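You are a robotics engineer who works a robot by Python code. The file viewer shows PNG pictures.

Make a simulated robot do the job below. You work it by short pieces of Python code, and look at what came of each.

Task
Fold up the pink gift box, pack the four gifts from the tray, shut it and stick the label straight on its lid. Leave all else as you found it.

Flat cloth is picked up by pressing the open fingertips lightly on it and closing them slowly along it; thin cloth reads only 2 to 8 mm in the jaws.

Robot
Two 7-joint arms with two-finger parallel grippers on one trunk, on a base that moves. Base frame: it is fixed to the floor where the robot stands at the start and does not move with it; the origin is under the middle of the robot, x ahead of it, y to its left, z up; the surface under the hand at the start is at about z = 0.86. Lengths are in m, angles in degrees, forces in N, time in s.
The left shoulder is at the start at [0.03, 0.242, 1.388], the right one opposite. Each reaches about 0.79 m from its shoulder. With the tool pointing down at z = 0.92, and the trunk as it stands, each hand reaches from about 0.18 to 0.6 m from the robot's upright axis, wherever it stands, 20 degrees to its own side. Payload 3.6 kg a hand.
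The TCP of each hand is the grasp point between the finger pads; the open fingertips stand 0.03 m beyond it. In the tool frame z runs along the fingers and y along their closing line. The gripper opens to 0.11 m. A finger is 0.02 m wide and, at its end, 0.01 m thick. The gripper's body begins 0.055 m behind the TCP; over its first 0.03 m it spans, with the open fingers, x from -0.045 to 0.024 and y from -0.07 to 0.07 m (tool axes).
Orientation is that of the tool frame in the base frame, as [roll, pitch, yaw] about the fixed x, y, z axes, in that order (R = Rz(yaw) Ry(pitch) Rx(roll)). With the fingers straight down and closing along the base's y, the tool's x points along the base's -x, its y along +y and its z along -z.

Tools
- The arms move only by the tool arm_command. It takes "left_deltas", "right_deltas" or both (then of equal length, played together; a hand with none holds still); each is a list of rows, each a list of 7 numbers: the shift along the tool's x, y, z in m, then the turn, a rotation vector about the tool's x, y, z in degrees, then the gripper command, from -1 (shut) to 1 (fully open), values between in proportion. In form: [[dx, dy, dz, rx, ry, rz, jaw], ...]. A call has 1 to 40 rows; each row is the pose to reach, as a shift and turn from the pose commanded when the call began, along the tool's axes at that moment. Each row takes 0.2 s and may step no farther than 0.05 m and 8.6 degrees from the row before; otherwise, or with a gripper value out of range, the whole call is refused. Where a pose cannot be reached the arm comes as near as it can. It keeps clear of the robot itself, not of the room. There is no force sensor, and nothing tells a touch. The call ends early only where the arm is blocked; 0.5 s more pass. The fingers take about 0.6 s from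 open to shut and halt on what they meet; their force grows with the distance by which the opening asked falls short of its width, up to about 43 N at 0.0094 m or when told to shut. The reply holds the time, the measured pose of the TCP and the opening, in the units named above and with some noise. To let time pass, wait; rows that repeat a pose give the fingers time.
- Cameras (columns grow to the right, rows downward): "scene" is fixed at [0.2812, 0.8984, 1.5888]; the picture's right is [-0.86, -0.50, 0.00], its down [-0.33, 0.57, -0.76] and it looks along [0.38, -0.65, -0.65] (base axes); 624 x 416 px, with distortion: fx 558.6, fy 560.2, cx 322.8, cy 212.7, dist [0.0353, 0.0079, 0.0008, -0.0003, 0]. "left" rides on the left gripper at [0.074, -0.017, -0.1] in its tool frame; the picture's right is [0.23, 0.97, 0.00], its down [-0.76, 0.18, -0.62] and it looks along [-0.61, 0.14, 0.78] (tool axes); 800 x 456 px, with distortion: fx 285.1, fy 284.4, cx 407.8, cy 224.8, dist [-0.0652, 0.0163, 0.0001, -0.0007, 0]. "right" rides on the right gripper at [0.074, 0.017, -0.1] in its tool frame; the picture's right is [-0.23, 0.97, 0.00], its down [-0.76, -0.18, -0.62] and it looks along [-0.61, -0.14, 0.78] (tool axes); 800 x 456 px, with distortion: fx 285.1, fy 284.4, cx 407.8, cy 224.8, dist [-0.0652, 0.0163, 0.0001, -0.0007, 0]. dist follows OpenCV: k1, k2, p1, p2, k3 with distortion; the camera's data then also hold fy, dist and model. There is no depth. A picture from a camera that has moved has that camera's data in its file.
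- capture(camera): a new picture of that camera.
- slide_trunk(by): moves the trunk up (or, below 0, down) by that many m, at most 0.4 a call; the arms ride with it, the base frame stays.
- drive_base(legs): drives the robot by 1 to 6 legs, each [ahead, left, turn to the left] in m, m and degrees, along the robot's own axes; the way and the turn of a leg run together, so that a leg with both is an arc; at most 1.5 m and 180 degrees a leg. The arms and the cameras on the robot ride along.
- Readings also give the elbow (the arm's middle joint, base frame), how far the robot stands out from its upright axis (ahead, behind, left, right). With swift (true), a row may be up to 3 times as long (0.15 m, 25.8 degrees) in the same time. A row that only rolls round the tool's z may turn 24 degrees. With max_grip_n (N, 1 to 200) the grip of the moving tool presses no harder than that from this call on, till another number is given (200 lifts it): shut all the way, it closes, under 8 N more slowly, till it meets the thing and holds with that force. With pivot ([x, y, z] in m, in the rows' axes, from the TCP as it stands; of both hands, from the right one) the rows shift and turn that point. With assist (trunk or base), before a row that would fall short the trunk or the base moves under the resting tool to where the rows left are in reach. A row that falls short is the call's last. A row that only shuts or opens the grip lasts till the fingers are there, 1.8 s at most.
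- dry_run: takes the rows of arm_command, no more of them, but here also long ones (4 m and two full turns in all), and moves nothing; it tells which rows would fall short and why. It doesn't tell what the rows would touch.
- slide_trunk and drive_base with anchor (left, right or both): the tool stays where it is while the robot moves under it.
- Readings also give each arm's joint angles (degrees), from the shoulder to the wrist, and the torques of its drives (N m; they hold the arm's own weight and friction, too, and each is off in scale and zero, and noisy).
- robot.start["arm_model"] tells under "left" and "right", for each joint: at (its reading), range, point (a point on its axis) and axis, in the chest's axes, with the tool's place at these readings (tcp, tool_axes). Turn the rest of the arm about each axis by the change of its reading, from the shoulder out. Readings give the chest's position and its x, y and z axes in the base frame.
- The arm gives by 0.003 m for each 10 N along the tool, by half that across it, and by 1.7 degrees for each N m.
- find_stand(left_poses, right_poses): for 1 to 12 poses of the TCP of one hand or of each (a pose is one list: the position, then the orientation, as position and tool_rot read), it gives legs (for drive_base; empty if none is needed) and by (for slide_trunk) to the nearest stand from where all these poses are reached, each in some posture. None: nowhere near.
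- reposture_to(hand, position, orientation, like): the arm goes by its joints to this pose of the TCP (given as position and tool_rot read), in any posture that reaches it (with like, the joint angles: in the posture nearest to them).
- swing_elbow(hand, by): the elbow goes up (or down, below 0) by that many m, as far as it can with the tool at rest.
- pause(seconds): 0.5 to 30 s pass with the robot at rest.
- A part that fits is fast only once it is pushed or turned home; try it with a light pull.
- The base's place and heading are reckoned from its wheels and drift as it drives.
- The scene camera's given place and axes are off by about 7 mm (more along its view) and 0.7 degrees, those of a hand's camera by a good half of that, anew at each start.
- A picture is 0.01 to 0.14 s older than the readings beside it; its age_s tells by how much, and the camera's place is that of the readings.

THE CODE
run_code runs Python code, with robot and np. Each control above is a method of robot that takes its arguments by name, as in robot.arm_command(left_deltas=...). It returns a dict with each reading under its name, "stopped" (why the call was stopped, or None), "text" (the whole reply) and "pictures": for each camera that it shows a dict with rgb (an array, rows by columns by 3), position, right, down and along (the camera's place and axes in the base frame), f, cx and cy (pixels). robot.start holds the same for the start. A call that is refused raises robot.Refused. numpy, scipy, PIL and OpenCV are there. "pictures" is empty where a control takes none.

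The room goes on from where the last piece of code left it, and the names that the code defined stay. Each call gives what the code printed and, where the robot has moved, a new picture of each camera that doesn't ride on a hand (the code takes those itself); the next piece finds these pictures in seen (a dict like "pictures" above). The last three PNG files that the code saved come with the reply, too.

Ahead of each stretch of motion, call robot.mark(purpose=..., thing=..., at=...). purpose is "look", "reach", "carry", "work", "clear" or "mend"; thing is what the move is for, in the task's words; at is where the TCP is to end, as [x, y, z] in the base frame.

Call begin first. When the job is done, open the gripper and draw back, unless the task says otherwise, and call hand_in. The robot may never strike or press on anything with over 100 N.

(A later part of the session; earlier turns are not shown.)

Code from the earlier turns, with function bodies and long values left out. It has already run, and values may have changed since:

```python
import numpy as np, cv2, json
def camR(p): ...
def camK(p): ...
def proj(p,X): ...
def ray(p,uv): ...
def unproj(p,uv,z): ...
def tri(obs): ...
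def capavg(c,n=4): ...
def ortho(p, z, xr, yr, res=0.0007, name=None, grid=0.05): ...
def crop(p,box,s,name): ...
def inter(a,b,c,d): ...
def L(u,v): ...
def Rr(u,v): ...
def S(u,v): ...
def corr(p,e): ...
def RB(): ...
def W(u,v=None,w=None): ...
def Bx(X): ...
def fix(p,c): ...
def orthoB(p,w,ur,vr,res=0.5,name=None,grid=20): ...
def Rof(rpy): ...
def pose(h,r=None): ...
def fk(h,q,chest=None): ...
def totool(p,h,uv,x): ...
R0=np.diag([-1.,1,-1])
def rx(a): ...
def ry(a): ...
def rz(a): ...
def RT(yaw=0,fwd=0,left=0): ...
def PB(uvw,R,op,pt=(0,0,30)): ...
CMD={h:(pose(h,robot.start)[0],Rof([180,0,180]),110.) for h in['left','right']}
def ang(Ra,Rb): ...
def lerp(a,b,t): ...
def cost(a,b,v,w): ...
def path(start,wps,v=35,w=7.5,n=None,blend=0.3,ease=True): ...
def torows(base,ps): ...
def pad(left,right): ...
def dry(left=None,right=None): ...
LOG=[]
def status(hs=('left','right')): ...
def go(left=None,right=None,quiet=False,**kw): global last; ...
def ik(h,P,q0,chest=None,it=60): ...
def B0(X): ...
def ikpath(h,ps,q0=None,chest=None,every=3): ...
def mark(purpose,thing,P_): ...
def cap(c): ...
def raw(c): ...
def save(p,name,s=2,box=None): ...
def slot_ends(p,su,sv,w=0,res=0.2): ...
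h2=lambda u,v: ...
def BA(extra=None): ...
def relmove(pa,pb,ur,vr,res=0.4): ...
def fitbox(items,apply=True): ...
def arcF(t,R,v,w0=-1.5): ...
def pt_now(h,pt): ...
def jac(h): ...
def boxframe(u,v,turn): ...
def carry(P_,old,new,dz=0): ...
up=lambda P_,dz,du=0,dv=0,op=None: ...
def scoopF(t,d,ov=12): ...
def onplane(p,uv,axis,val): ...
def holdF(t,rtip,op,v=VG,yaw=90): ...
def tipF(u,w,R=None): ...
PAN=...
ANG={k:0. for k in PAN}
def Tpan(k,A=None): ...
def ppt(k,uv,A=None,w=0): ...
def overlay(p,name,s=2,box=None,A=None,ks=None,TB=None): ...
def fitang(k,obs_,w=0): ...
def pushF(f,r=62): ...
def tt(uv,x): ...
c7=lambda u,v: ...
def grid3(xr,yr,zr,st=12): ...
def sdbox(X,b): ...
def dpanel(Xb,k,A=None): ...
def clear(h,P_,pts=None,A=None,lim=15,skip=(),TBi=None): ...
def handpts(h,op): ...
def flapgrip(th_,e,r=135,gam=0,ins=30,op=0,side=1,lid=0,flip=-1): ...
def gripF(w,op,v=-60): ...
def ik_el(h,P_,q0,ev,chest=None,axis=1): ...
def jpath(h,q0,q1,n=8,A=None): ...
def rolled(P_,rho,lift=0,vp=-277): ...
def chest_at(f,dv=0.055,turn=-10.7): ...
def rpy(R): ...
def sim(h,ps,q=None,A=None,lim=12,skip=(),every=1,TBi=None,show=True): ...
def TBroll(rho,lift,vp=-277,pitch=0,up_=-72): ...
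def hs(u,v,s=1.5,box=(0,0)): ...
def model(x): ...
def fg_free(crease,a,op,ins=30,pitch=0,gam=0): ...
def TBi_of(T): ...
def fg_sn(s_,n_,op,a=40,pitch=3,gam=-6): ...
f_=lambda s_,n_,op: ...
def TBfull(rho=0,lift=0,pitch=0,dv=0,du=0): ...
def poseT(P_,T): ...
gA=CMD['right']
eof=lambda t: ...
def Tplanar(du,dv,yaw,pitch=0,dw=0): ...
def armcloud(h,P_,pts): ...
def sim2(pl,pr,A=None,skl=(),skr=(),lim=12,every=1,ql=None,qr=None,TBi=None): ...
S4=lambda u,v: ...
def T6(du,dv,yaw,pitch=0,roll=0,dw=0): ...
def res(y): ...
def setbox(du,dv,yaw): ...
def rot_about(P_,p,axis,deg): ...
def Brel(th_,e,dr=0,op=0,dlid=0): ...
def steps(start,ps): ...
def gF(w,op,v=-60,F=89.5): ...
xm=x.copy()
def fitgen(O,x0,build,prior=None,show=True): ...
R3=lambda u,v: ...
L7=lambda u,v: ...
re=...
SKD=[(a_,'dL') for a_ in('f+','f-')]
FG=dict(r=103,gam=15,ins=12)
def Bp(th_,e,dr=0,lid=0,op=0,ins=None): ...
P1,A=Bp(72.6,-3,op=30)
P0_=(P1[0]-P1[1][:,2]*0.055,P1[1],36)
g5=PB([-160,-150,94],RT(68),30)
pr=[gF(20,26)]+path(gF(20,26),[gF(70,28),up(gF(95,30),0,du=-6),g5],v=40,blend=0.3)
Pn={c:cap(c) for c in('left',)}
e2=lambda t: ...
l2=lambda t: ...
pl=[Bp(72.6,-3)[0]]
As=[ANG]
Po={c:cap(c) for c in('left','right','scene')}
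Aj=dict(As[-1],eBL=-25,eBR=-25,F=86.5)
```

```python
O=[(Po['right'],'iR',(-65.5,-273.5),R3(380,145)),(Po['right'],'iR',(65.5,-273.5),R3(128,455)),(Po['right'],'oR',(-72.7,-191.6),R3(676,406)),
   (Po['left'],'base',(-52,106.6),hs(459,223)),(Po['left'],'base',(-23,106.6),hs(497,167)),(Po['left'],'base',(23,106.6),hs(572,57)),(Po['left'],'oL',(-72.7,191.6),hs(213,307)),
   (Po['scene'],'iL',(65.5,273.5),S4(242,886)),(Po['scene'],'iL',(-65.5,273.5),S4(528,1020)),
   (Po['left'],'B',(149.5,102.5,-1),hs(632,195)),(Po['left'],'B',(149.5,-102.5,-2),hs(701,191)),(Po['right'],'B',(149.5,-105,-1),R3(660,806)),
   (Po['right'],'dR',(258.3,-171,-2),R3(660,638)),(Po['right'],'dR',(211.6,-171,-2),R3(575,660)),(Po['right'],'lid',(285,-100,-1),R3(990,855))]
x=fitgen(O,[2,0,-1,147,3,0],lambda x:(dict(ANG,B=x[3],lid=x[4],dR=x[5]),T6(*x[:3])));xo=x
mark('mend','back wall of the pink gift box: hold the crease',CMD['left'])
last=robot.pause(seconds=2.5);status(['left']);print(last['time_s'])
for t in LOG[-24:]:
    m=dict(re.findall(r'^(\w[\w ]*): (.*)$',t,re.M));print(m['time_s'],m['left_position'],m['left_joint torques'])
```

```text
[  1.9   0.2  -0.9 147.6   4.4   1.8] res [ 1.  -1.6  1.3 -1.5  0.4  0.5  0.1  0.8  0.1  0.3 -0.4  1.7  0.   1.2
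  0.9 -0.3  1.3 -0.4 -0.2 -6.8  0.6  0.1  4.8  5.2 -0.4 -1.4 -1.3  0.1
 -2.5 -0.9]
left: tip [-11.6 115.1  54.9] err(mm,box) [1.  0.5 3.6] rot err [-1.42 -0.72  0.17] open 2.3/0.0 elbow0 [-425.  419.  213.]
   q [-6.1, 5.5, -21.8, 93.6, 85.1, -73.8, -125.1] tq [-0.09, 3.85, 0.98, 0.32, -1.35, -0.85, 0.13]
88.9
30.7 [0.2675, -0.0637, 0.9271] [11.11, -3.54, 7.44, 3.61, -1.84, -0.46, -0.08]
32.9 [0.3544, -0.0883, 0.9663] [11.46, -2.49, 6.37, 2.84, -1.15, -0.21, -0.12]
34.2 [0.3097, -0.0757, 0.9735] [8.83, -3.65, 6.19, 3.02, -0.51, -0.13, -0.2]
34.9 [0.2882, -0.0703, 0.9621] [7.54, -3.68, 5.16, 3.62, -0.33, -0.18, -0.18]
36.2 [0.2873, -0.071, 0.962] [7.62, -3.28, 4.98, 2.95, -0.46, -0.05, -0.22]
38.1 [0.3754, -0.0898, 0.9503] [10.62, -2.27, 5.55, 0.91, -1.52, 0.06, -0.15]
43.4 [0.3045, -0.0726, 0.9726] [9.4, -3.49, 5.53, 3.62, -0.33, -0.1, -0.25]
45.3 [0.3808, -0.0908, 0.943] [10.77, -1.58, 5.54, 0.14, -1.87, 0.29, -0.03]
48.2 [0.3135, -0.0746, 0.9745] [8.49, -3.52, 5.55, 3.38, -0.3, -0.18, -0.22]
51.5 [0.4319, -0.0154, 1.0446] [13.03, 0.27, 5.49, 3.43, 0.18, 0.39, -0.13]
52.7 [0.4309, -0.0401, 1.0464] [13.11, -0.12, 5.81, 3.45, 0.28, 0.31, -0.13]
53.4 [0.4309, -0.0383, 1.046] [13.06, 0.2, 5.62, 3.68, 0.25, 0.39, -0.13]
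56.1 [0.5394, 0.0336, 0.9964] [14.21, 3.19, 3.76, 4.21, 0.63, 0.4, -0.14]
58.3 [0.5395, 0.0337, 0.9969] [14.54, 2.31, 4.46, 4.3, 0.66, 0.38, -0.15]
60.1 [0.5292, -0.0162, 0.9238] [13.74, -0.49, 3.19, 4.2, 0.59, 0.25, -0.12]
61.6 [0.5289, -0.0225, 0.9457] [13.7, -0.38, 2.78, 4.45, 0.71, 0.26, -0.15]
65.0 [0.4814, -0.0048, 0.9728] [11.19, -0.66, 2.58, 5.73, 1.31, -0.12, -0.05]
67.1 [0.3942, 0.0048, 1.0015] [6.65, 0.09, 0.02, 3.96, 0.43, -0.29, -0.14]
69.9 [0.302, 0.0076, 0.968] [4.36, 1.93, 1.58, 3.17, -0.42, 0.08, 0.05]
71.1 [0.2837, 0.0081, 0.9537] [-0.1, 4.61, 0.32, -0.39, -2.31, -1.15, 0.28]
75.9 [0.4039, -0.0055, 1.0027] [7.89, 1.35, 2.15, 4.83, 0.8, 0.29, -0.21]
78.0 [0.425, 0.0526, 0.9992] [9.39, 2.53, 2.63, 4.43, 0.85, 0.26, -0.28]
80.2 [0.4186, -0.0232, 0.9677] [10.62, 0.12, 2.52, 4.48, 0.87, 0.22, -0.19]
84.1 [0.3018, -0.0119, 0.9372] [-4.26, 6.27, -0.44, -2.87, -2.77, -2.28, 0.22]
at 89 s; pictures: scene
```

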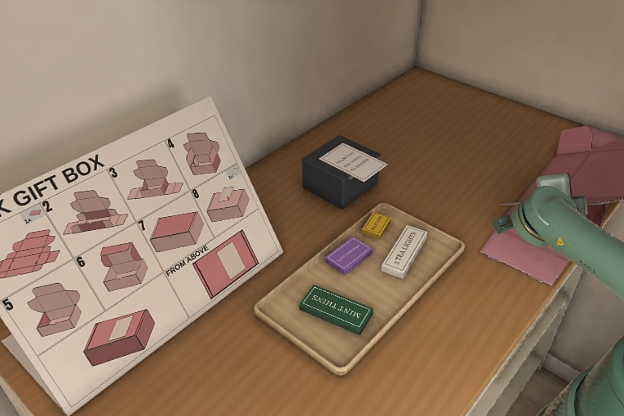

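```python
pl=[];As=[]
for th_ in(155.5,157,157,157,157,157,157,157):
    P_,A=Bp(th_,e2(th_),4,l2(th_));pl.append(up(P_,0,dv=2,du=1));As.append(A)
sim2(pl[:2],None,[dict(A,F=86.5) for A in As],skl=SKD+[('f+','lid'),('f-','lid')],lim=14)
mark('mend','back wall of the pink gift box: bend its crease further',pl[-1])
go(pl)
Pp={c:cap(c) for c in('left','right','scene')}
Aj=dict(As[-1],B=154,lid=-2,eBL=-35,eBR=-35,F=86.5);Tq=T6(*xo[:3])
overlay(Pp['left'],'l.png',1.5,A=Aj,TB=Tq);overlay(Pp['right'],'r.png',3,(60,0,460,320),A=Aj,TB=Tq);overlay(Pp['scene'],'s.png',4,(420,30,624,300),A=Aj,TB=Tq)
```

```text
0 |L [-13 115  48] e0 dq2 m28j2 el417 {'f+:B': 14, 'f-:B': 14, 'f-:eBL': 14} |R [-160 -150   94] e0 dq0 m5j4 el-132 {} hh275
 1 |L [-14 115  46] e0 dq1 m28j2 el417 {'f+:B': 14, 'f-:B': 14, 'f-:eBL': 14} |R [-160 -150   94] e0 dq0 m5j4 el-132 {} hh276
left: tip [-13.4 114.7  52.9] err(mm,box) [0.7 0.2 6.2] rot err [-1.74 -0.55  0.26] open 2.3/0.0 elbow0 [-428.  418.  214.]
   q [-6.6, 5.4, -21.9, 93.6, 84.1, -72.8, -127.3] tq [0.56, 4.09, 1.28, -0.72, -1.82, -0.98, 0.05]
at 92 s; pictures: scene, l.png, r.png, s.png
```

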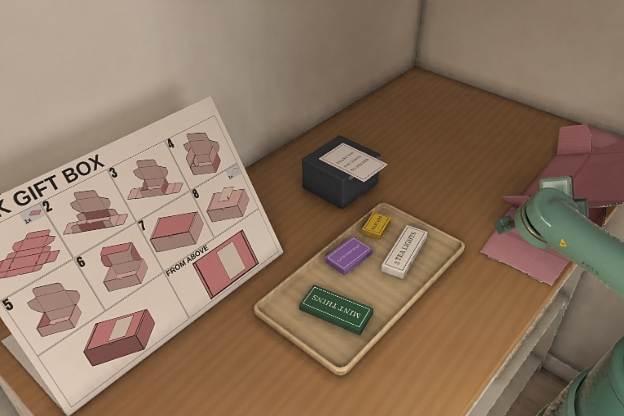

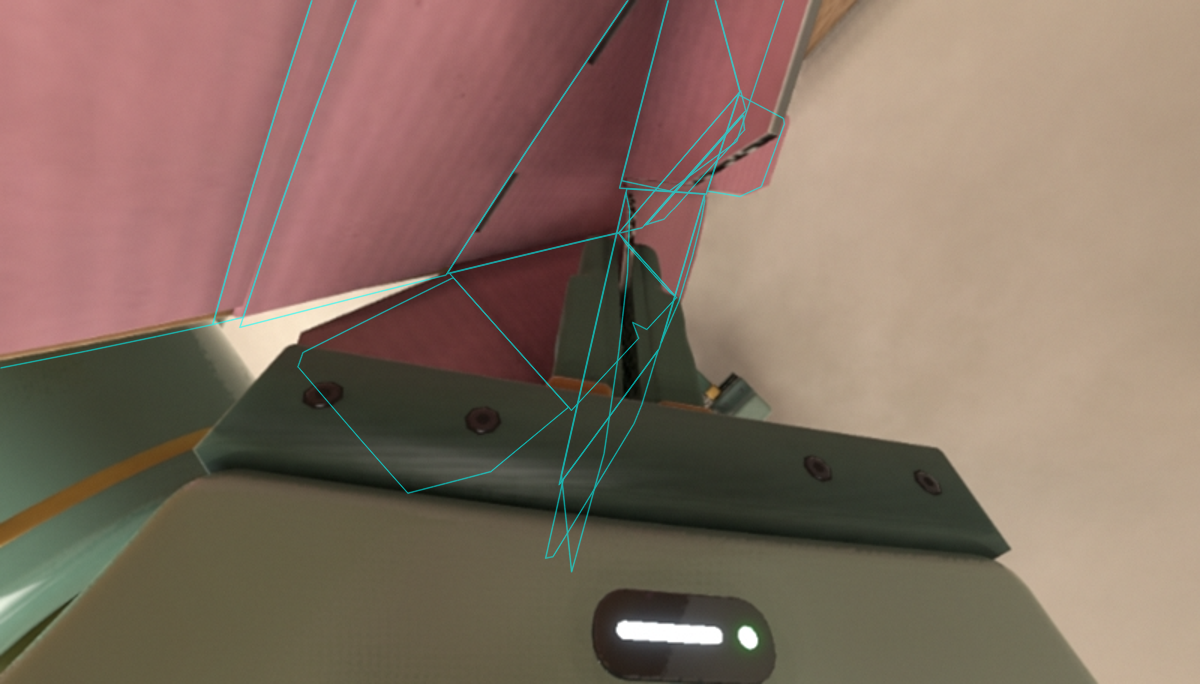

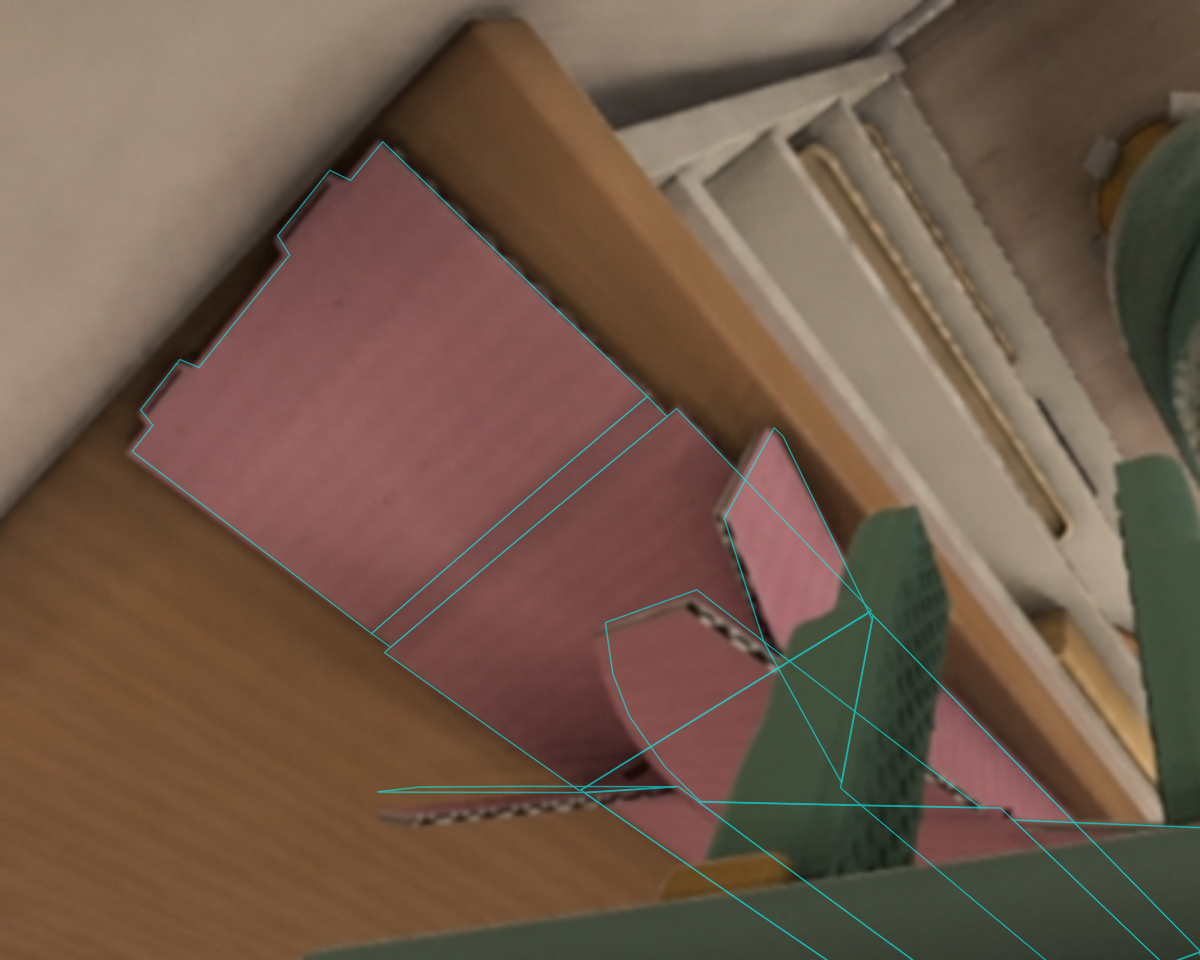

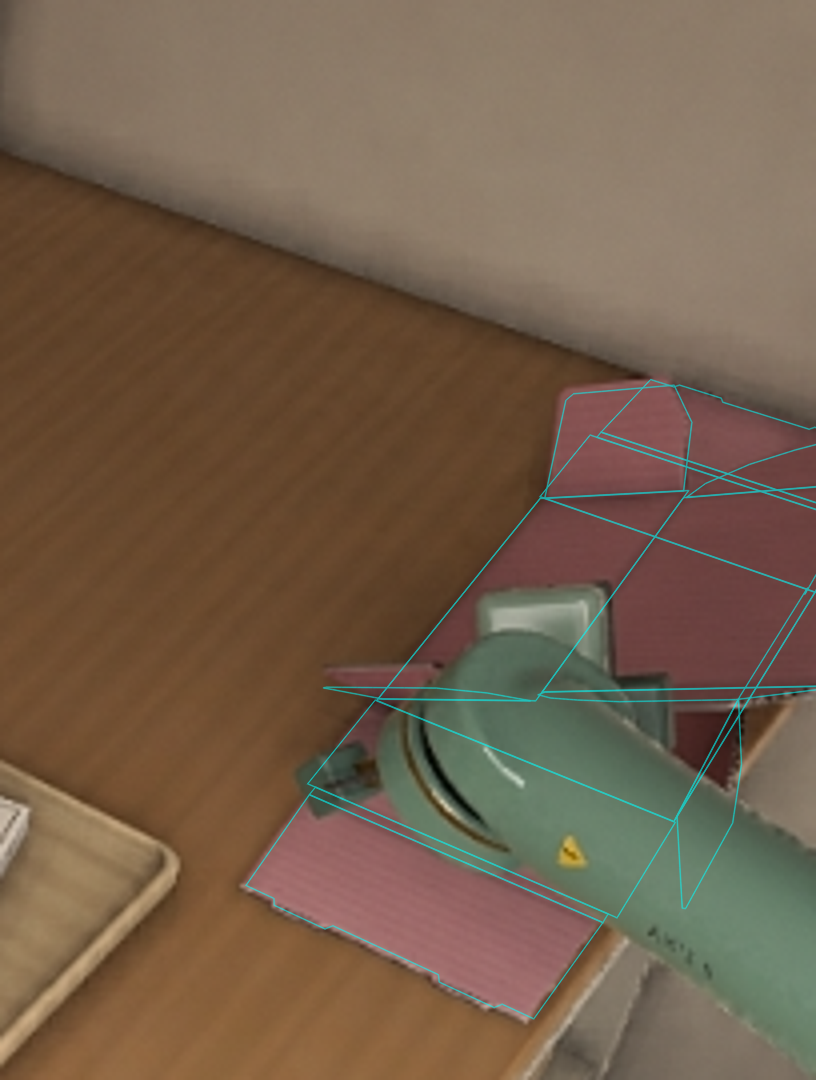

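```python
pl=[];As=[]
for th_ in(153,147,140,133,126,119,112,105,98,91.5,86.5,84.5):
    P_,A=Bp(th_,e2(th_),np.interp(th_,(84,120,150),(0,2.5,4)),l2(th_));pl.append(up(P_,0,dv=1+(th_-84)/70,du=1));As.append(A)
pl.append(up(pl[-1],0,op=50));As.append(As[-1])
gh=PB([-76,-58,96],RT(90,fwd=3),30)
pr=[CMD['right']]*6+path(CMD['right'],[gh],n=7)
sim2(pl,pr,As,skl=SKD+[('f+','lid'),('f-','lid')],lim=10,every=4)
print(steps(CMD['left'],pl).max(0),steps(CMD['right'],pr).max(0))
mark('clear','back wall of the pink gift box',pl[-1])
go(pl,pr)
Pq={c:cap(c) for c in('left','right','scene')}
ANG.update(B=84,eBL=-18,eBR=-18,F=86.5)
overlay(Pq['left'],'l.png',1.5);overlay(Pq['right'],'r.png',1.5);overlay(Pq['scene'],'s.png',4,(420,20,624,290))
```

```text
3 |L [  8 115  76] e0 dq7 m29j2 el425 {} |R [-160 -150   94] e0 dq0 m5j4 el-131 {} hh274
 7 |L [ 49 115  99] e0 dq6 m30j2 el427 {} |R [-138 -126   95] e0 dq5 m5j4 el-139 {} hh249
11 |L [ 85 115 102] e0 dq1 m29j2 el424 {} |R [-82 -64  96] e0 dq4 m11j4 el-148 {} hh177
12 |L [ 85 115 102] e0 dq0 m29j2 el424 {} |R [-76 -58  96] e0 dq2 m11j4 el-147 {} hh158
[12.06622884  7.37818883] [20.76329564  3.73127847]
left: tip [ 84.6 117.5 101.2] err(mm,box) [-0.1  2.1 -1. ] rot err [ 0.14  0.39 -0.18] open 49.7/50.0 elbow0 [-303.  426.  232.]
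   q [16.6, 7.2, -23.7, 69.7, 114.4, -84.1, -64.2] tq [8.73, 0.02, 2.48, 4.61, 0.83, 0.31, -0.2]
right: tip [-74.2 -55.9  96.4] err(mm,box) [1.8 2.  0.4] rot err [ 0.2  -0.1   0.18] open 30.3/30.0 elbow0 [-464. -146.  223.]
   q [-13.8, 12.5, -12.4, 133.1, 130.1, 146.0, 46.3] tq [2.09, 0.54, 0.76, 5.34, -0.09, -0.03, 0.0]
at 96 s; pictures: scene, l.png, r.png, s.png
```

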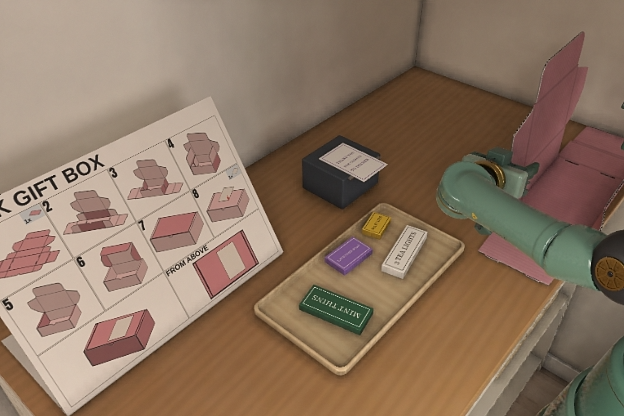

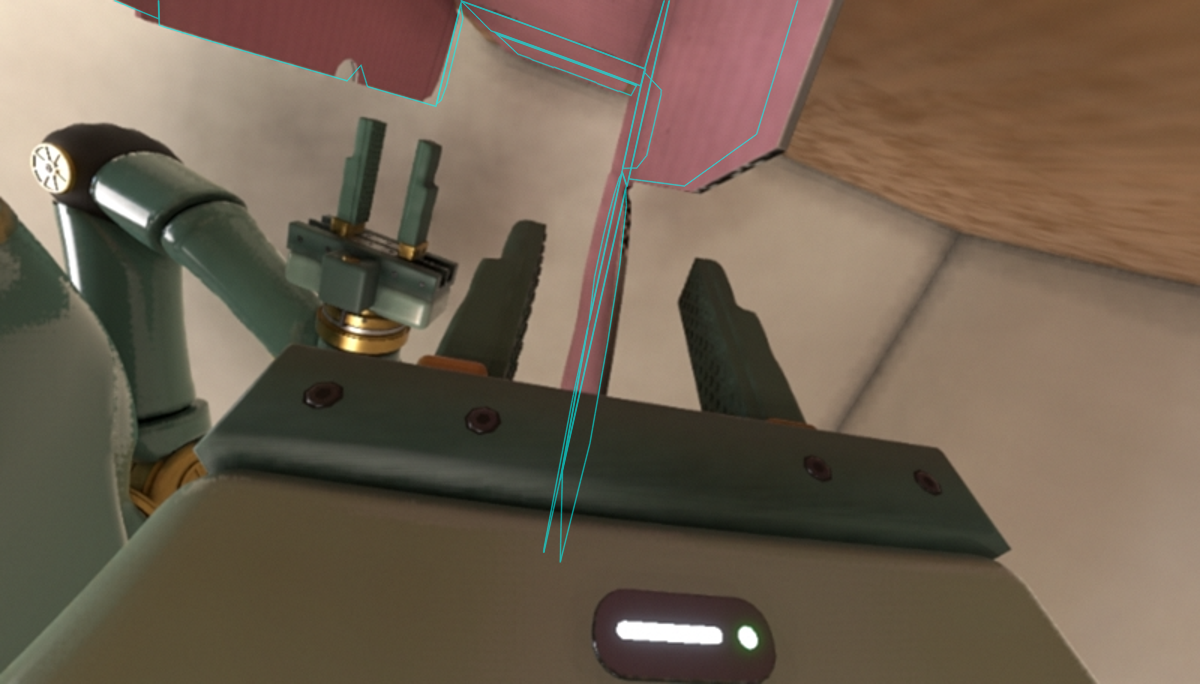

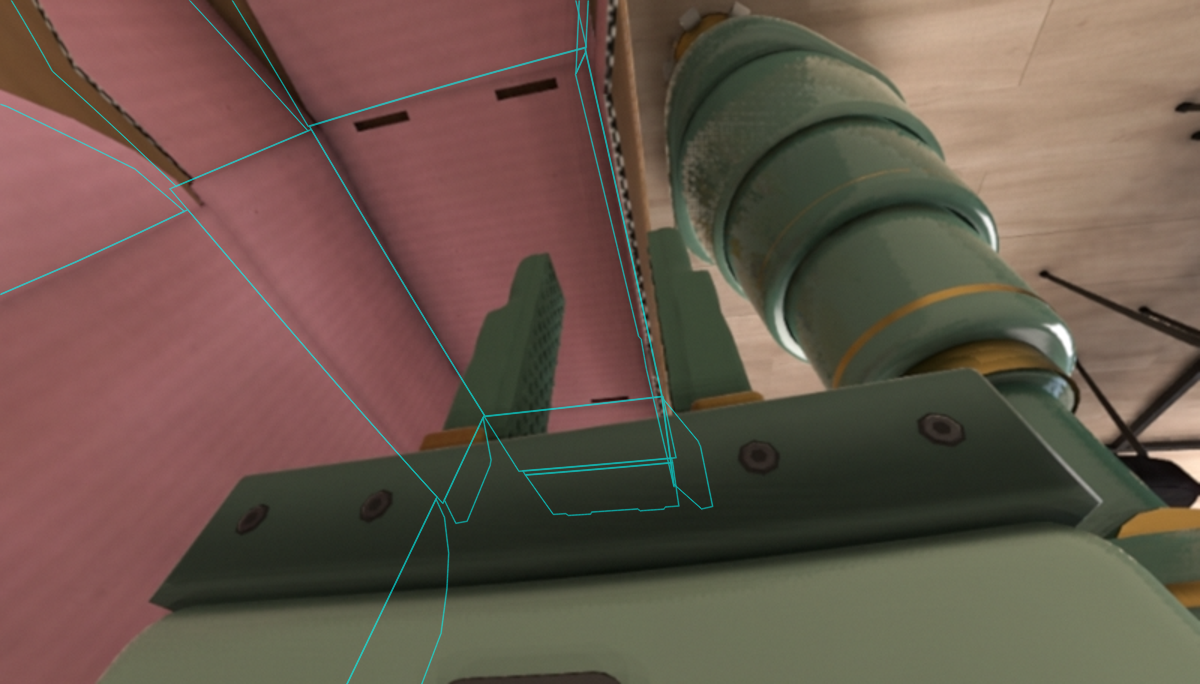

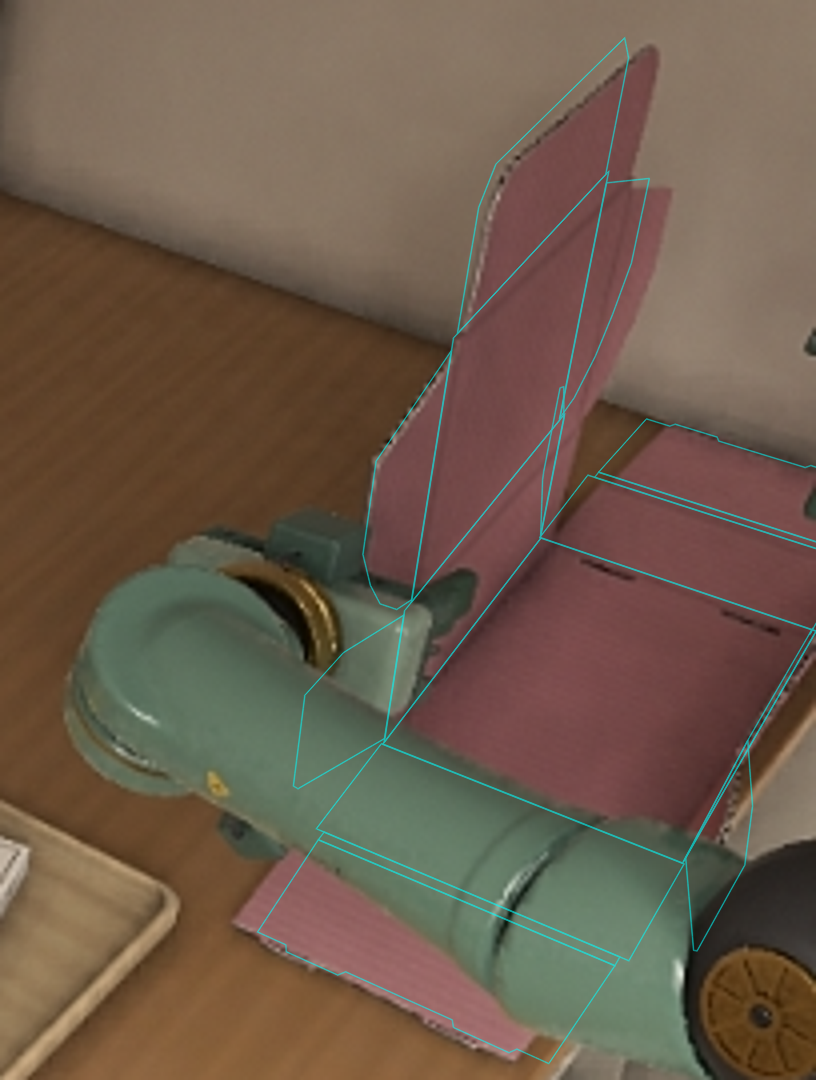

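```python
S4b=lambda u,v:hs(u,v,4,(420,20))
O=[(Pq['right'],'base',(-52,-106.6),hs(556,84)),(Pq['right'],'base',(-23,-106.6),hs(497,95)),(Pq['right'],'base',(23,-106.6),hs(408,116)),(Pq['right'],'base',(52,-106.6),hs(356,127)),
   (Pq['right'],'base',(-52,106.6),hs(628,398)),(Pq['right'],'base',(-23,106.6),hs(591,401)),(Pq['right'],'B',(149.5,-102.5),hs(203,205)),
   (Pq['scene'],'lid',(287,98),S4b(462,335)),(Pq['scene'],'lid',(287,-98),S4b(629,186)),(Pq['scene'],'dR',(258.3,-171),S4b(670,189)),(Pq['scene'],'dL',(258.3,171),S4b(377,462)),
   (Pq['scene'],'iL',(65.5,273.5),S4b(234,921)),(Pq['scene'],'iL',(-65.5,273.5),S4b(516,1058)),
   (Pq['left'],'B',(149.5,102.5,-1),hs(628,185)),(Pq['left'],'eBL',(144.3,152.6,-2),hs(702,192)),(Pq['left'],'eBL',(131.3,176.8,-2),hs(785,153)),(Pq['left'],'F',(-148.8,-110.8),hs(432,102)),(Pq['left'],'F',(-148.8,110.8),hs(158,22))]
x=fitgen(O,[0,0,0,86,0,0,0,-25,86],lambda x:(dict(ANG,B=x[3],lid=x[4],dL=x[5],dR=x[6],eBL=x[7],F=x[8]),T6(*x[:3])))
setbox(*x[:3]);ANG.update(B=x[3],lid=x[4],dL=x[5],dR=x[6],eBL=x[7],eBR=x[7],F=x[8])
Pq2=cap('scene')
overlay(Pq['left'],'l.png',1.5);overlay(Pq['right'],'r.png',1.5);overlay(Pq2,'s.png',4,(420,20,624,290))
```

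```text
[  0.2   2.9  -2.2  86.9  -1.7  -2.3   1.7 -20.   87.1] res [ 0.2 -0.7 -0.4  0.5  0.1 -0.2  0.3  0.6  1.   0.6  0.7  0.8 -0.5  0.4
  0.7 -0.3 -0.3 -1.9  0.3 -1.5  0.2 -0.7  0.3  0.3  0.8  0.3  0.4  0.8
 -0.6  2.2 -0.2  0.5 -2.3  1.2 -0.3  2.3]
BOX in B0 [-121.2    8.3    0. ] 2.04
at 96 s; pictures: l.png, r.png, s.png
```

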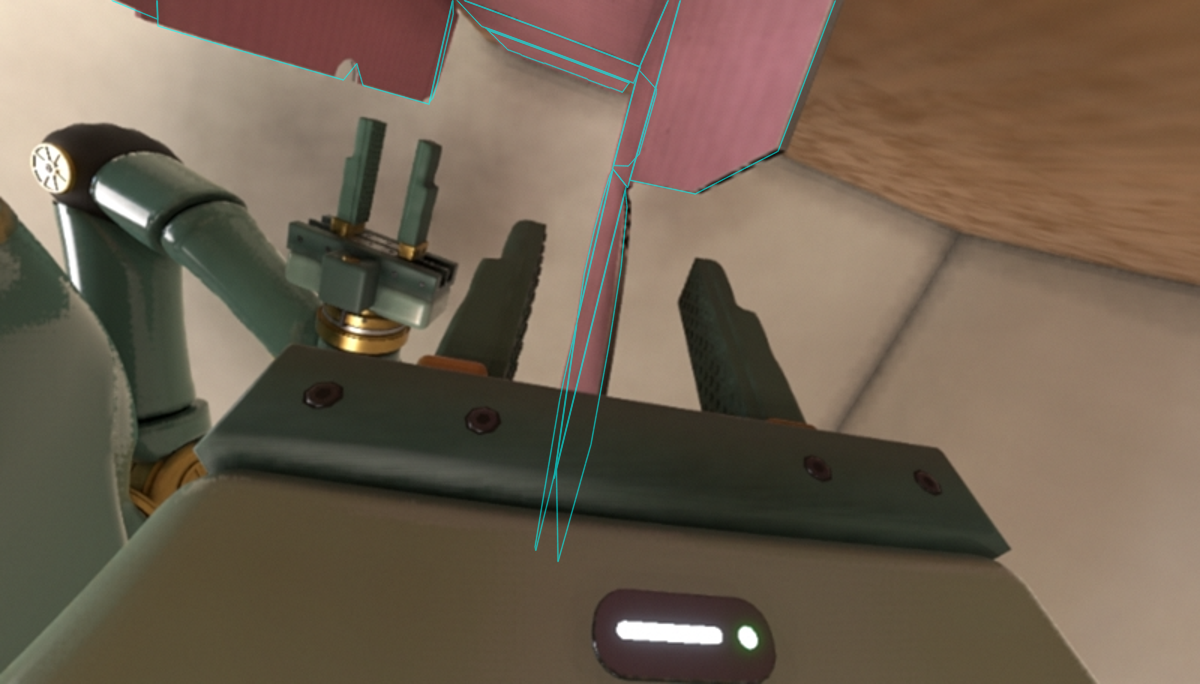

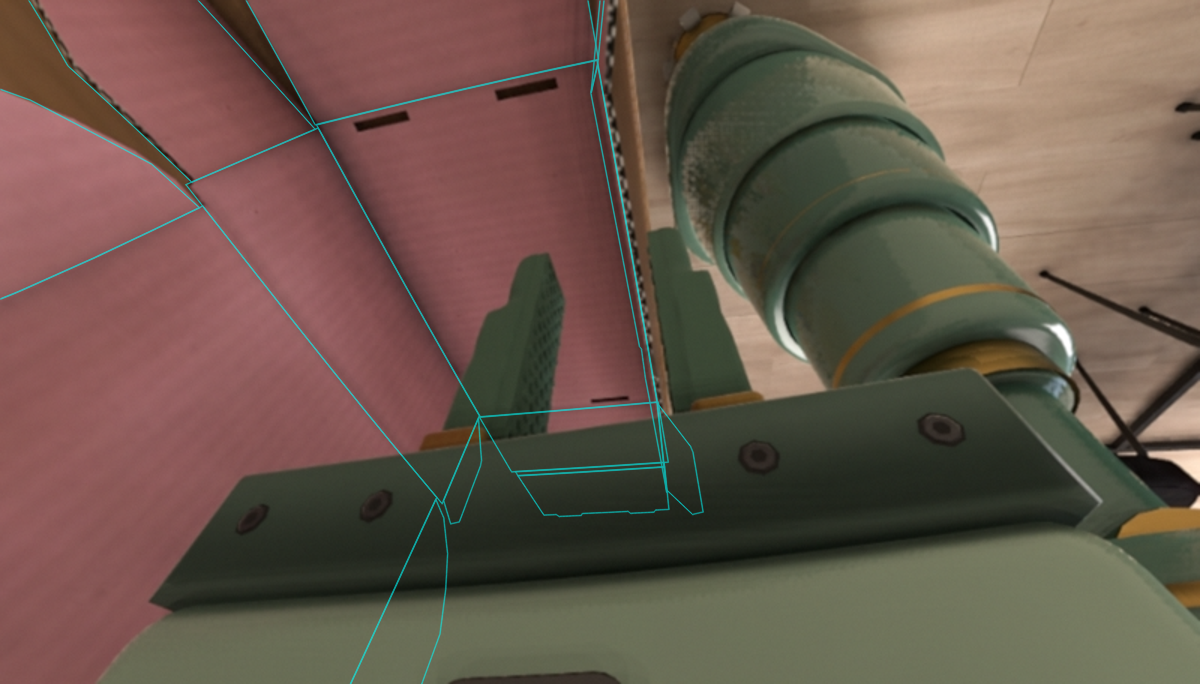

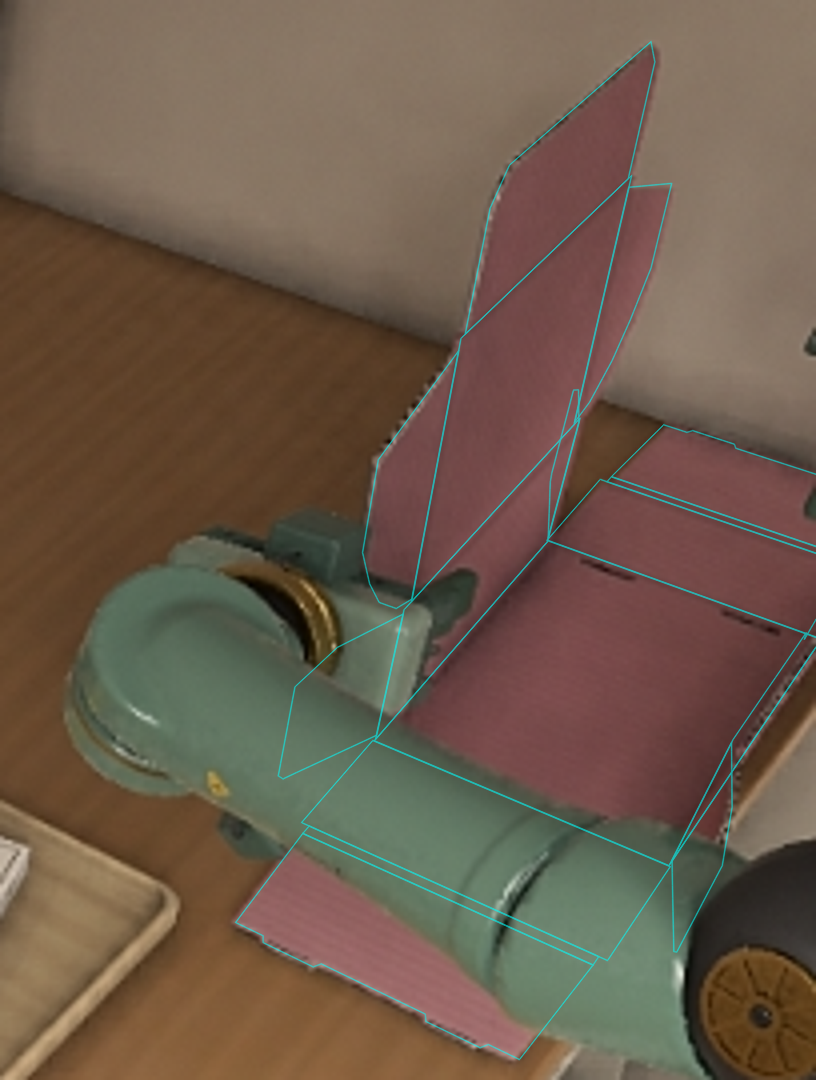

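```python
from matplotlib.path import Path as MPath
def Rh(az,beta,spin=0,side=1):
    "hand tilted by beta with its wrist toward azimuth az (0: +v, 90: -u; mirrored for side -1); spin 0: camera on the low side"
    return RB()@rz(side*az)@rx(-side*beta)@rz(side*(spin-90))@R0
def inpoly(k,uv):
    poly=np.array(PAN[k][2],np.float32);return np.array([cv2.pointPolygonTest(poly,(float(a),float(b)),False)>=0 for a,b in uv])
def touch(h,k,A,uv,R,op=0,gap=0,face=-1,which=('f+','f-'),pt=(0,0,30)):
    "tip over flat point uv of panel k, fingers just touching its outer (face -1) or inner (+1) face"
    Rk,tk=Tpan(k,A);hp=handpts(h,op);X=np.vstack([hp[n] for n in which])-pt
    Y=X@(RB().T@R).T@Rk+[uv[0],uv[1],0];m=inpoly(k,Y[:,:2])
    w=(-2-gap-Y[m,2].max()) if face<0 else (gap-Y[m,2].min())
    c=Y[m][np.argmax(-face*Y[m,2])]
    return PB(Rk@[uv[0],uv[1],w]+tk,R,op,pt),c[:2]
print((RB().T@Rh(0,42)).round(2),(RB().T@CMD['left'][1]).round(2),(RB().T@Rh(90,0)).round(2))
gA=[gF(20,0),gF(18.3,0)]
KE=[(-20,-12,43,46,20,8),(-5,-5,43,46,20,0),(10,5,43,46,20,0),(25,17,42,46,20,0),(45,34,38,46,20,0),(70,55,29,46,20,0),(95,74,19,46,20,0),(120,86,12,46,20,0),(146,90,10,46,20,0)]
kb=[];Ak=[]
for e,az,be,rho,hh_,gap in KE:
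    th_=np.interp(e,(-20,0,30,90,146),(87,94,93,88,81))
    A=dict(ANG,eBL=e,B=th_,F=89.5);P_,c=touch('left','eBL',A,(72+hh_,110.8+rho),Rh(az,be),0,gap);kb.append(P_);Ak.append(A);print(e,'contact h,rho',(c-[72,110.8]).round(0))
SKE=[(a_,b) for a_ in('f+','f-') for b in('eBL','eFL')];SKA=[(a_,b) for a_ in('f+','f-') for b in('F',)]
sim2(kb,[gA[1]],Ak,skl=SKE,skr=SKA+[('body','F')],lim=16)
```

```text
Traceback (most recent call last):
  File "code89", line 1, in <module>
    from matplotlib.path import Path as MPath
ModuleNotFoundError: No module named 'matplotlib'
at 96 s; pictures: none, as the robot has not moved
```

```python
def Rh(az,beta,spin=0,side=1):
    "hand tilted by beta with its wrist toward azimuth az (0: +v, 90: -u; mirrored for side -1); spin 0: camera on the low side"
    return RB()@rz(side*az)@rx(-side*beta)@rz(side*(spin-90))@R0
def inpoly(k,uv):
    poly=np.array(PAN[k][2],np.float32);return np.array([cv2.pointPolygonTest(poly,(float(a),float(b)),False)>=0 for a,b in uv])
def touch(h,k,A,uv,R,op=0,gap=0,face=-1,which=('f+','f-'),pt=(0,0,30)):
    "tip over flat point uv of panel k, fingers just touching its outer (face -1) or inner (+1) face"
    Rk,tk=Tpan(k,A);hp=handpts(h,op);X=np.vstack([hp[n] for n in which])-pt
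    Y=X@(RB().T@R).T@Rk+[uv[0],uv[1],0];m=inpoly(k,Y[:,:2])
    w=(-2-gap-Y[m,2].max()) if face<0 else (gap-Y[m,2].min())
    c=Y[m][np.argmax(-face*Y[m,2])]
    return PB(Rk@[uv[0],uv[1],w]+tk,R,op,pt),c[:2]
print((RB().T@Rh(0,42)).round(2),(RB().T@CMD['left'][1]).round(2),(RB().T@Rh(90,0)).round(2))
gA=[gF(20,0),gF(18.3,0)]
KE=[(-20,-12,43,46,20,8),(-5,-5,43,46,20,0),(10,5,43,46,20,0),(25,17,42,46,20,0),(45,34,38,46,20,0),(70,55,29,46,20,0),(95,74,19,46,20,0),(120,86,12,46,20,0),(146,90,10,46,20,0)]
kb=[];Ak=[]
for e,az,be,rho,hh_,gap in KE:
    th_=np.interp(e,(-20,0,30,90,146),(87,94,93,88,81))
    A=dict(ANG,eBL=e,B=th_,F=89.5);P_,c=touch('left','eBL',A,(72+hh_,110.8+rho),Rh(az,be),0,gap);kb.append(P_);Ak.append(A);print(e,'contact h,rho',(c-[72,110.8]).round(0))
SKE=[(a_,b) for a_ in('f+','f-') for b in('eBL','eFL')];SKA=[(a_,b) for a_ in('f+','f-') for b in('F',)]
sim2(kb,[gA[1]],Ak,skl=SKE,skr=SKA+[('body','F')],lim=16)
```

```text
[[-0.    1.   -0.  ]
 [ 0.74  0.   -0.67]
 [-0.67 -0.   -0.74]] [[-0.08  0.99 -0.06]
 [ 0.26 -0.04 -0.97]
 [-0.96 -0.1  -0.25]] [[-1. -0.  0.]
 [ 0.  1.  0.]
 [ 0.  0. -1.]]
-20 contact h,rho [55. 63.]
-5 contact h,rho [42. 62.]
10 contact h,rho [47. 58.]
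25 contact h,rho [48. 58.]
45 contact h,rho [48. 57.]
70 contact h,rho [48. 54.]
95 contact h,rho [49. 52.]
120 contact h,rho [23. 44.]
146 contact h,rho [23. 49.]
 0 |L [115 144  18] e0 dq25 m29j2 el415 {'f+:table': 13, 'f-:table': 13, 'cam:tray': 15, 'cam:gifts': 11} |R [-73 -60  18] e0 dq23 m24j2 el-85 {} hh204
 1 |L [ 90 155  21] e0 dq16 m34j2 el445 {'f+:table': 16, 'f-:table': 16, 'cam:gifts': 11} |R [-73 -60  18] e0 dq0 m24j2 el-85 {} hh199
 2 |L [ 76 158  20] e0 dq10 m37j2 el458 {'f+:table': 15, 'f+:oL': 14, 'f-:table': 15, 'f-:oL': 13} |R [-73 -60  18] e0 dq0 m24j2 el-85 {} hh189
 3 |L [ 63 158  20] e0 dq14 m36j2 el457 {'f+:table': 15, 'f+:oL': 13, 'f-:table': 15, 'f-:oL': 13} |R [-73 -60  18] e0 dq0 m24j2 el-85 {} hh171
 4 |L [ 48 153  19] e0 dq24 m30j2 el422 {'f+:table': 15, 'f+:oL': 13, 'f-:table': 15, 'f-:oL': 13} |R [-73 -60  18] e0 dq0 m24j2 el-85 {} hh139
 5 |L [ 34 140  20] e0 dq25 m14j2 el341 {'f+:oL': 15, 'f-:oL': 15} |R [-73 -60  18] e0 dq0 m24j2 el-85 {} hh96
 6 |L [ 26 122  22] e0 dq24 m3j2 el282 {} |R [-73 -60  18] e0 dq0 m24j2 el-85 {} hh67
 7 |L [ 27 101  25] e0 dq23 m2j2 el272 {} |R [-73 -60  18] e0 dq0 m24j2 el-85 {} hh44
 8 |L [37 81 26] e0 dq11 m1j2 el269 {} |R [-73 -60  18] e0 dq0 m24j2 el-85 {} hh22
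at 96 s; pictures: none, as the robot has not moved
```

```python
def earkeys(h,k,KE,side=1,thf=None):
    kb=[];Ak=[];cs=[]
    for e,az,be,sp,rho,hh_,gap in KE:
        A=dict(ANG);A[k]=e
        if thf: A.update(thf(e))
        sg=1 if k[1]=='B' else -1
        P_,c=touch(h,k,A,(sg*(72+hh_),side*(110.8+rho)),Rh(az,be,sp,side),0,gap);kb.append(P_);Ak.append(A);cs.append((e,round(abs(c[0])-72),round(abs(c[1])-110.8)))
    print('contact (e,h,rho)',cs);return kb,Ak
thB=lambda e:dict(B=np.interp(e,(-20,0,30,90,146),(87,94,93,88,81)),F=89.5)
KE=[(-20,-30,42,22,47,20,8),(-5,-18,42,18,47,20,0),(10,-6,42,16,47,20,0),(25,6,42,16,47,20,0),(45,20,39,18,47,20,0),(70,32,33,24,47,20,0),(95,38,27,34,47,20,0),(120,40,23,44,47,20,0),(146,42,21,48,47,20,0)]
kb,Ak=earkeys('left','eBL',KE,1,thB)
sim2(kb,[gA[1]],Ak,skl=SKE,skr=SKA+[('body','F')],lim=13)
```

```text
contact (e,h,rho) [(-20, 41, 65), (-5, 16, 54), (10, 16, 55), (25, 16, 56), (45, 28, 41), (70, 27, 41), (95, 27, 43), (120, 26, 45), (146, 26, 50)]
 0 |L [110 147  18] e0 dq32 m24j2 el385 {'f+:table': 11, 'body:dL': 11} |R [-73 -60  18] e0 dq23 m24j2 el-85 {} hh203
 1 |L [ 89 156  21] e0 dq25 m33j2 el436 {} |R [-73 -60  18] e0 dq0 m24j2 el-85 {} hh199
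 2 |L [ 75 159  20] e0 dq13 m37j2 el460 {} |R [-73 -60  18] e0 dq0 m24j2 el-85 {} hh189
 3 |L [ 62 159  19] e0 dq12 m39j2 el470 {'f+:oL': 11} |R [-73 -60  18] e0 dq0 m24j2 el-85 {} hh174
 4 |L [ 47 152  19] e0 dq21 m37j2 el459 {'f+:oL': 11} |R [-73 -60  18] e0 dq0 m24j2 el-85 {} hh148
 5 |L [ 32 139  20] e0 dq23 m28j2 el413 {} |R [-73 -60  18] e0 dq0 m24j2 el-85 {} hh115
 6 |L [ 25 120  22] e0 dq17 m18j2 el358 {} |R [-73 -60  18] e0 dq0 m24j2 el-85 {} hh92
 7 |L [ 26 100  25] e0 dq11 m10j2 el316 {} |R [-73 -60  18] e0 dq0 m24j2 el-85 {} hh70
 8 |L [38 80 26] e0 dq7 m6j2 el294 {} |R [-73 -60  18] e0 dq0 m24j2 el-85 {} hh47
at 96 s; pictures: none, as the robot has not moved
```

```python
KE=[(-20,-28,42,20,47,21,8),(-5,-18,42,18,47,20,0),(10,-6,42,16,47,20,0),(25,6,42,16,47,20,0),(45,19,39,17,47,20,0),(70,30,34,22,47,20,0),(95,37,28,31,47,20,0),(120,41,24,39,47,20,0),(148,44,22,43,47,20,0)]
kb,Ak=earkeys('left','eBL',KE,1,thB)
cl=CMD['left']
w1=lerp((cl[0]-cl[1][:,2]*0.062,cl[1],44),(cl[0]-cl[1][:,2]*0.062,kb[0][1],44),0.25)
w2=PB([128,180,52],lerp(w1,kb[0],0.85)[1],0)
p1=path(cl,[w1,w2,kb[0]],v=32,w=7.5,blend=0.4,ease=False)
p2=path(kb[0],kb[1:],v=14,w=7.5,blend=0.3,ease=False)+[kb[-1]]*3
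rt=[PB([24,104,27],Rh(38,23,48),0),PB([8,150,32],Rh(28,23,56),0)]
p3=path(kb[-1],rt,v=25,blend=0.4)
pl=p1+p2+p3
pr=path(CMD['right'],[up(gF(55,28),0,du=-2),gF(20,22)],v=28);pr+=[gF(20,0),gF(18.3,0)]
def nearestA(P_,kb,Ak): return Ak[int(np.argmin([np.linalg.norm(P_[0]-k[0]) for k in kb]))]
As=[ANG]*len(p1)+[nearestA(P_,kb,Ak) for P_ in p2]+[dict(ANG,eBL=84)]*len(p3)
print(len(p1),len(p2),len(p3),len(pr))
sim2(pl,pr,As,skl=[],skr=SKA+[('body','F')],lim=10)
print(steps(CMD['left'],pl).max(0),steps(CMD['right'],pr).max(0),dry(pl,pr))
```

```text
contact (e,h,rho) [(-20, 42, 65), (-5, 16, 54), (10, 16, 55), (25, 16, 56), (45, 28, 41), (70, 27, 42), (95, 27, 44), (120, 26, 47), (148, 27, 51)]
7 18 5 6
 0 |L [ 81 144 107] e0 dq5 m35j2 el451 {} |R [-74 -62  82] e0 dq4 m14j4 el-132 {} hh176
 1 |L [ 85 169 107] e0 dq5 m38j2 el470 {} |R [-75 -60  56] e0 dq7 m19j4 el-111 {} hh195
 2 |L [ 96 177  95] e0 dq5 m38j2 el470 {} |R [-74 -60  30] e0 dq9 m24j4 el-92 {} hh205
 3 |L [108 178  78] e0 dq7 m36j2 el458 {} |R [-73 -60  20] e0 dq3 m24j2 el-86 {} hh213
 4 |L [119 178  60] e0 dq9 m33j2 el440 {} |R [-73 -60  20] e0 dq0 m24j2 el-86 {} hh221
 5 |L [121 166  38] e0 dq9 m29j2 el413 {} |R [-73 -60  18] e0 dq1 m24j2 el-85 {} hh218
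 6 |L [111 147  19] e0 dq5 m25j2 el392 {'f-:eBL': 8} |R [-73 -60  18] e0 dq0 m24j2 el-85 {} hh203
 7 |L [100 152  20] e0 dq13 m29j2 el417 {'f+:eBL': 6, 'f-:eBL': 0} |R [-73 -60  18] e0 dq0 m24j2 el-85 {} hh201
 8 |L [ 89 156  21] e0 dq10 m33j2 el437 {'f+:eBL': 10, 'f-:eBL': 0} |R [-73 -60  18] e0 dq0 m24j2 el-85 {} hh198
 9 |L [ 79 158  20] e0 dq9 m36j2 el455 {'f-:eBL': 4} |R [-73 -60  18] e0 dq0 m24j2 el-85 {} hh191
10 |L [ 70 159  20] e0 dq7 m38j2 el466 {'f+:eBL': 4, 'f-:eBL': 0} |R [-73 -60  18] e0 dq0 m24j2 el-85 {} hh183
11 |L [ 63 158  20] e0 dq8 m39j2 el471 {'f+:eBL': 10, 'f-:eBL': 0} |R [-73 -60  18] e0 dq0 m24j2 el-85 {} hh174
12 |L [ 55 155  19] e0 dq10 m39j2 el469 {'f+:eBL': 1, 'f-:eBL': 0} |R [-73 -60  18] e0 dq0 m24j2 el-85 {} hh162
13 |L [ 47 152  19] e0 dq10 m37j2 el461 {'f+:eBL': 9, 'f-:eBL': 0} |R [-73 -60  18] e0 dq0 m24j2 el-85 {} hh148
14 |L [ 40 146  20] e0 dq10 m35j2 el446 {'f+:eBL': 0, 'f-:eBL': 0} |R [-73 -60  18] e0 dq0 m24j2 el-85 {} hh134
15 |L [ 34 140  20] e0 dq9 m31j2 el427 {'f-:eBL': 1} |R [-73 -60  18] e0 dq0 m24j2 el-85 {} hh120
16 |L [ 30 132  21] e0 dq8 m27j2 el404 {'f+:eBL': 2, 'f-:eBL': 0} |R [-73 -60  18] e0 dq0 m24j2 el-85 {} hh107
17 |L [ 26 124  22] e0 dq8 m22j2 el380 {'f-:eBL': 3} |R [-73 -60  18] e0 dq0 m24j2 el-85 {} hh95
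18 |L [ 25 113  23] e0 dq7 m17j2 el354 {'f+:eBL': 2, 'f-:eBL': 0} |R [-73 -60  18] e0 dq0 m24j2 el-85 {} hh84
19 |L [ 27 101  24] e0 dq6 m12j2 el328 {'f+:eBL': 8, 'f-:eBL': 1} |R [-73 -60  18] e0 dq0 m24j2 el-85 {} hh72
20 |L [32 90 25] e0 dq5 m9j2 el312 {'f+:eBL': 0, 'f-:eBL': 0} |R [-73 -60  18] e0 dq0 m24j2 el-85 {} hh60
21 |L [39 78 25] e0 dq5 m7j2 el300 {'f+:eBL': 4, 'f-:eBL': 0} |R [-73 -60  18] e0 dq0 m24j2 el-85 {} hh47
22 |L [39 78 25] e0 dq0 m7j2 el300 {'f+:eBL': 4, 'f-:eBL': 0} |R [-73 -60  18] e0 dq0 m24j2 el-85 {} hh47
23 |L [39 78 25] e0 dq0 m7j2 el300 {'f+:eBL': 4, 'f-:eBL': 0} |R [-73 -60  18] e0 dq0 m24j2 el-85 {} hh47
24 |L [39 78 25] e0 dq0 m7j2 el300 {'f+:eBL': 4, 'f-:eBL': 0} |R [-73 -60  18] e0 dq0 m24j2 el-85 {} hh47
25 |L [34 88 26] e0 dq3 m8j2 el304 {'f+:eBL': 1} |R [-73 -60  18] e0 dq0 m24j2 el-85 {} hh57
26 |L [ 24 105  27] e0 dq5 m9j2 el313 {'f+:eBL': 0, 'f-:eBL': 0} |R [-73 -60  18] e0 dq0 m24j2 el-85 {} hh75
27 |L [ 17 124  29] e0 dq4 m11j2 el321 {'f+:eBL': 4, 'f-:eBL': 0} |R [-73 -60  18] e0 dq0 m24j2 el-85 {} hh95
28 |L [ 11 142  31] e0 dq4 m12j2 el329 {} |R [-73 -60  18] e0 dq0 m24j2 el-85 {} hh115
29 |L [  8 150  32] e0 dq2 m12j2 el332 {} |R [-73 -60  18] e0 dq0 m24j2 el-85 {} hh123
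[28.9073524   7.33230711] [25.82335905  1.88998635] every row is in reach
at 96 s; pictures: scene
```

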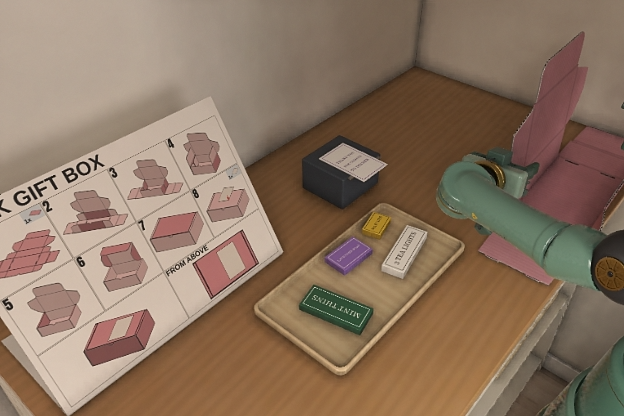

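```python
mark('work','back left ear of the pink gift box: fold it in',pl[22])
go(pl[:23],pr)
Pr={c:cap(c) for c in('left','right','scene')}
A=dict(Ak[-1],B=84)
overlay(Pr['left'],'l.png',1.5,A=A);overlay(Pr['right'],'r.png',1.5,A=A);overlay(Pr['scene'],'s.png',4,(420,20,624,290),A=A)
```

```text
left: tip [38.  78.1 25.3] err(mm,box) [-0.9 -0.  -0.2] rot err [-0.28  0.11 -0.19] open 0.2/0.0 elbow0 [-344.  357.  222.]
   q [10.8, -4.0, -47.0, 88.0, 29.4, -89.4, 72.6] tq [7.08, -4.7, 1.41, 4.99, -0.05, 0.29, -0.19]
right: tip [-73.9 -57.8  24.5] err(mm,box) [-0.8  2.1  6.2] rot err [ 0.2  -0.2  -0.05] open 2.5/0.0 elbow0 [-478.  -92.  219.]
   q [-16.6, 2.5, -7.3, 119.2, 136.4, 124.8, 52.2] tq [-0.53, -0.09, -0.33, 1.44, 0.2, -0.17, -0.02]
at 102 s; pictures: scene, l.png, r.png, s.png
```

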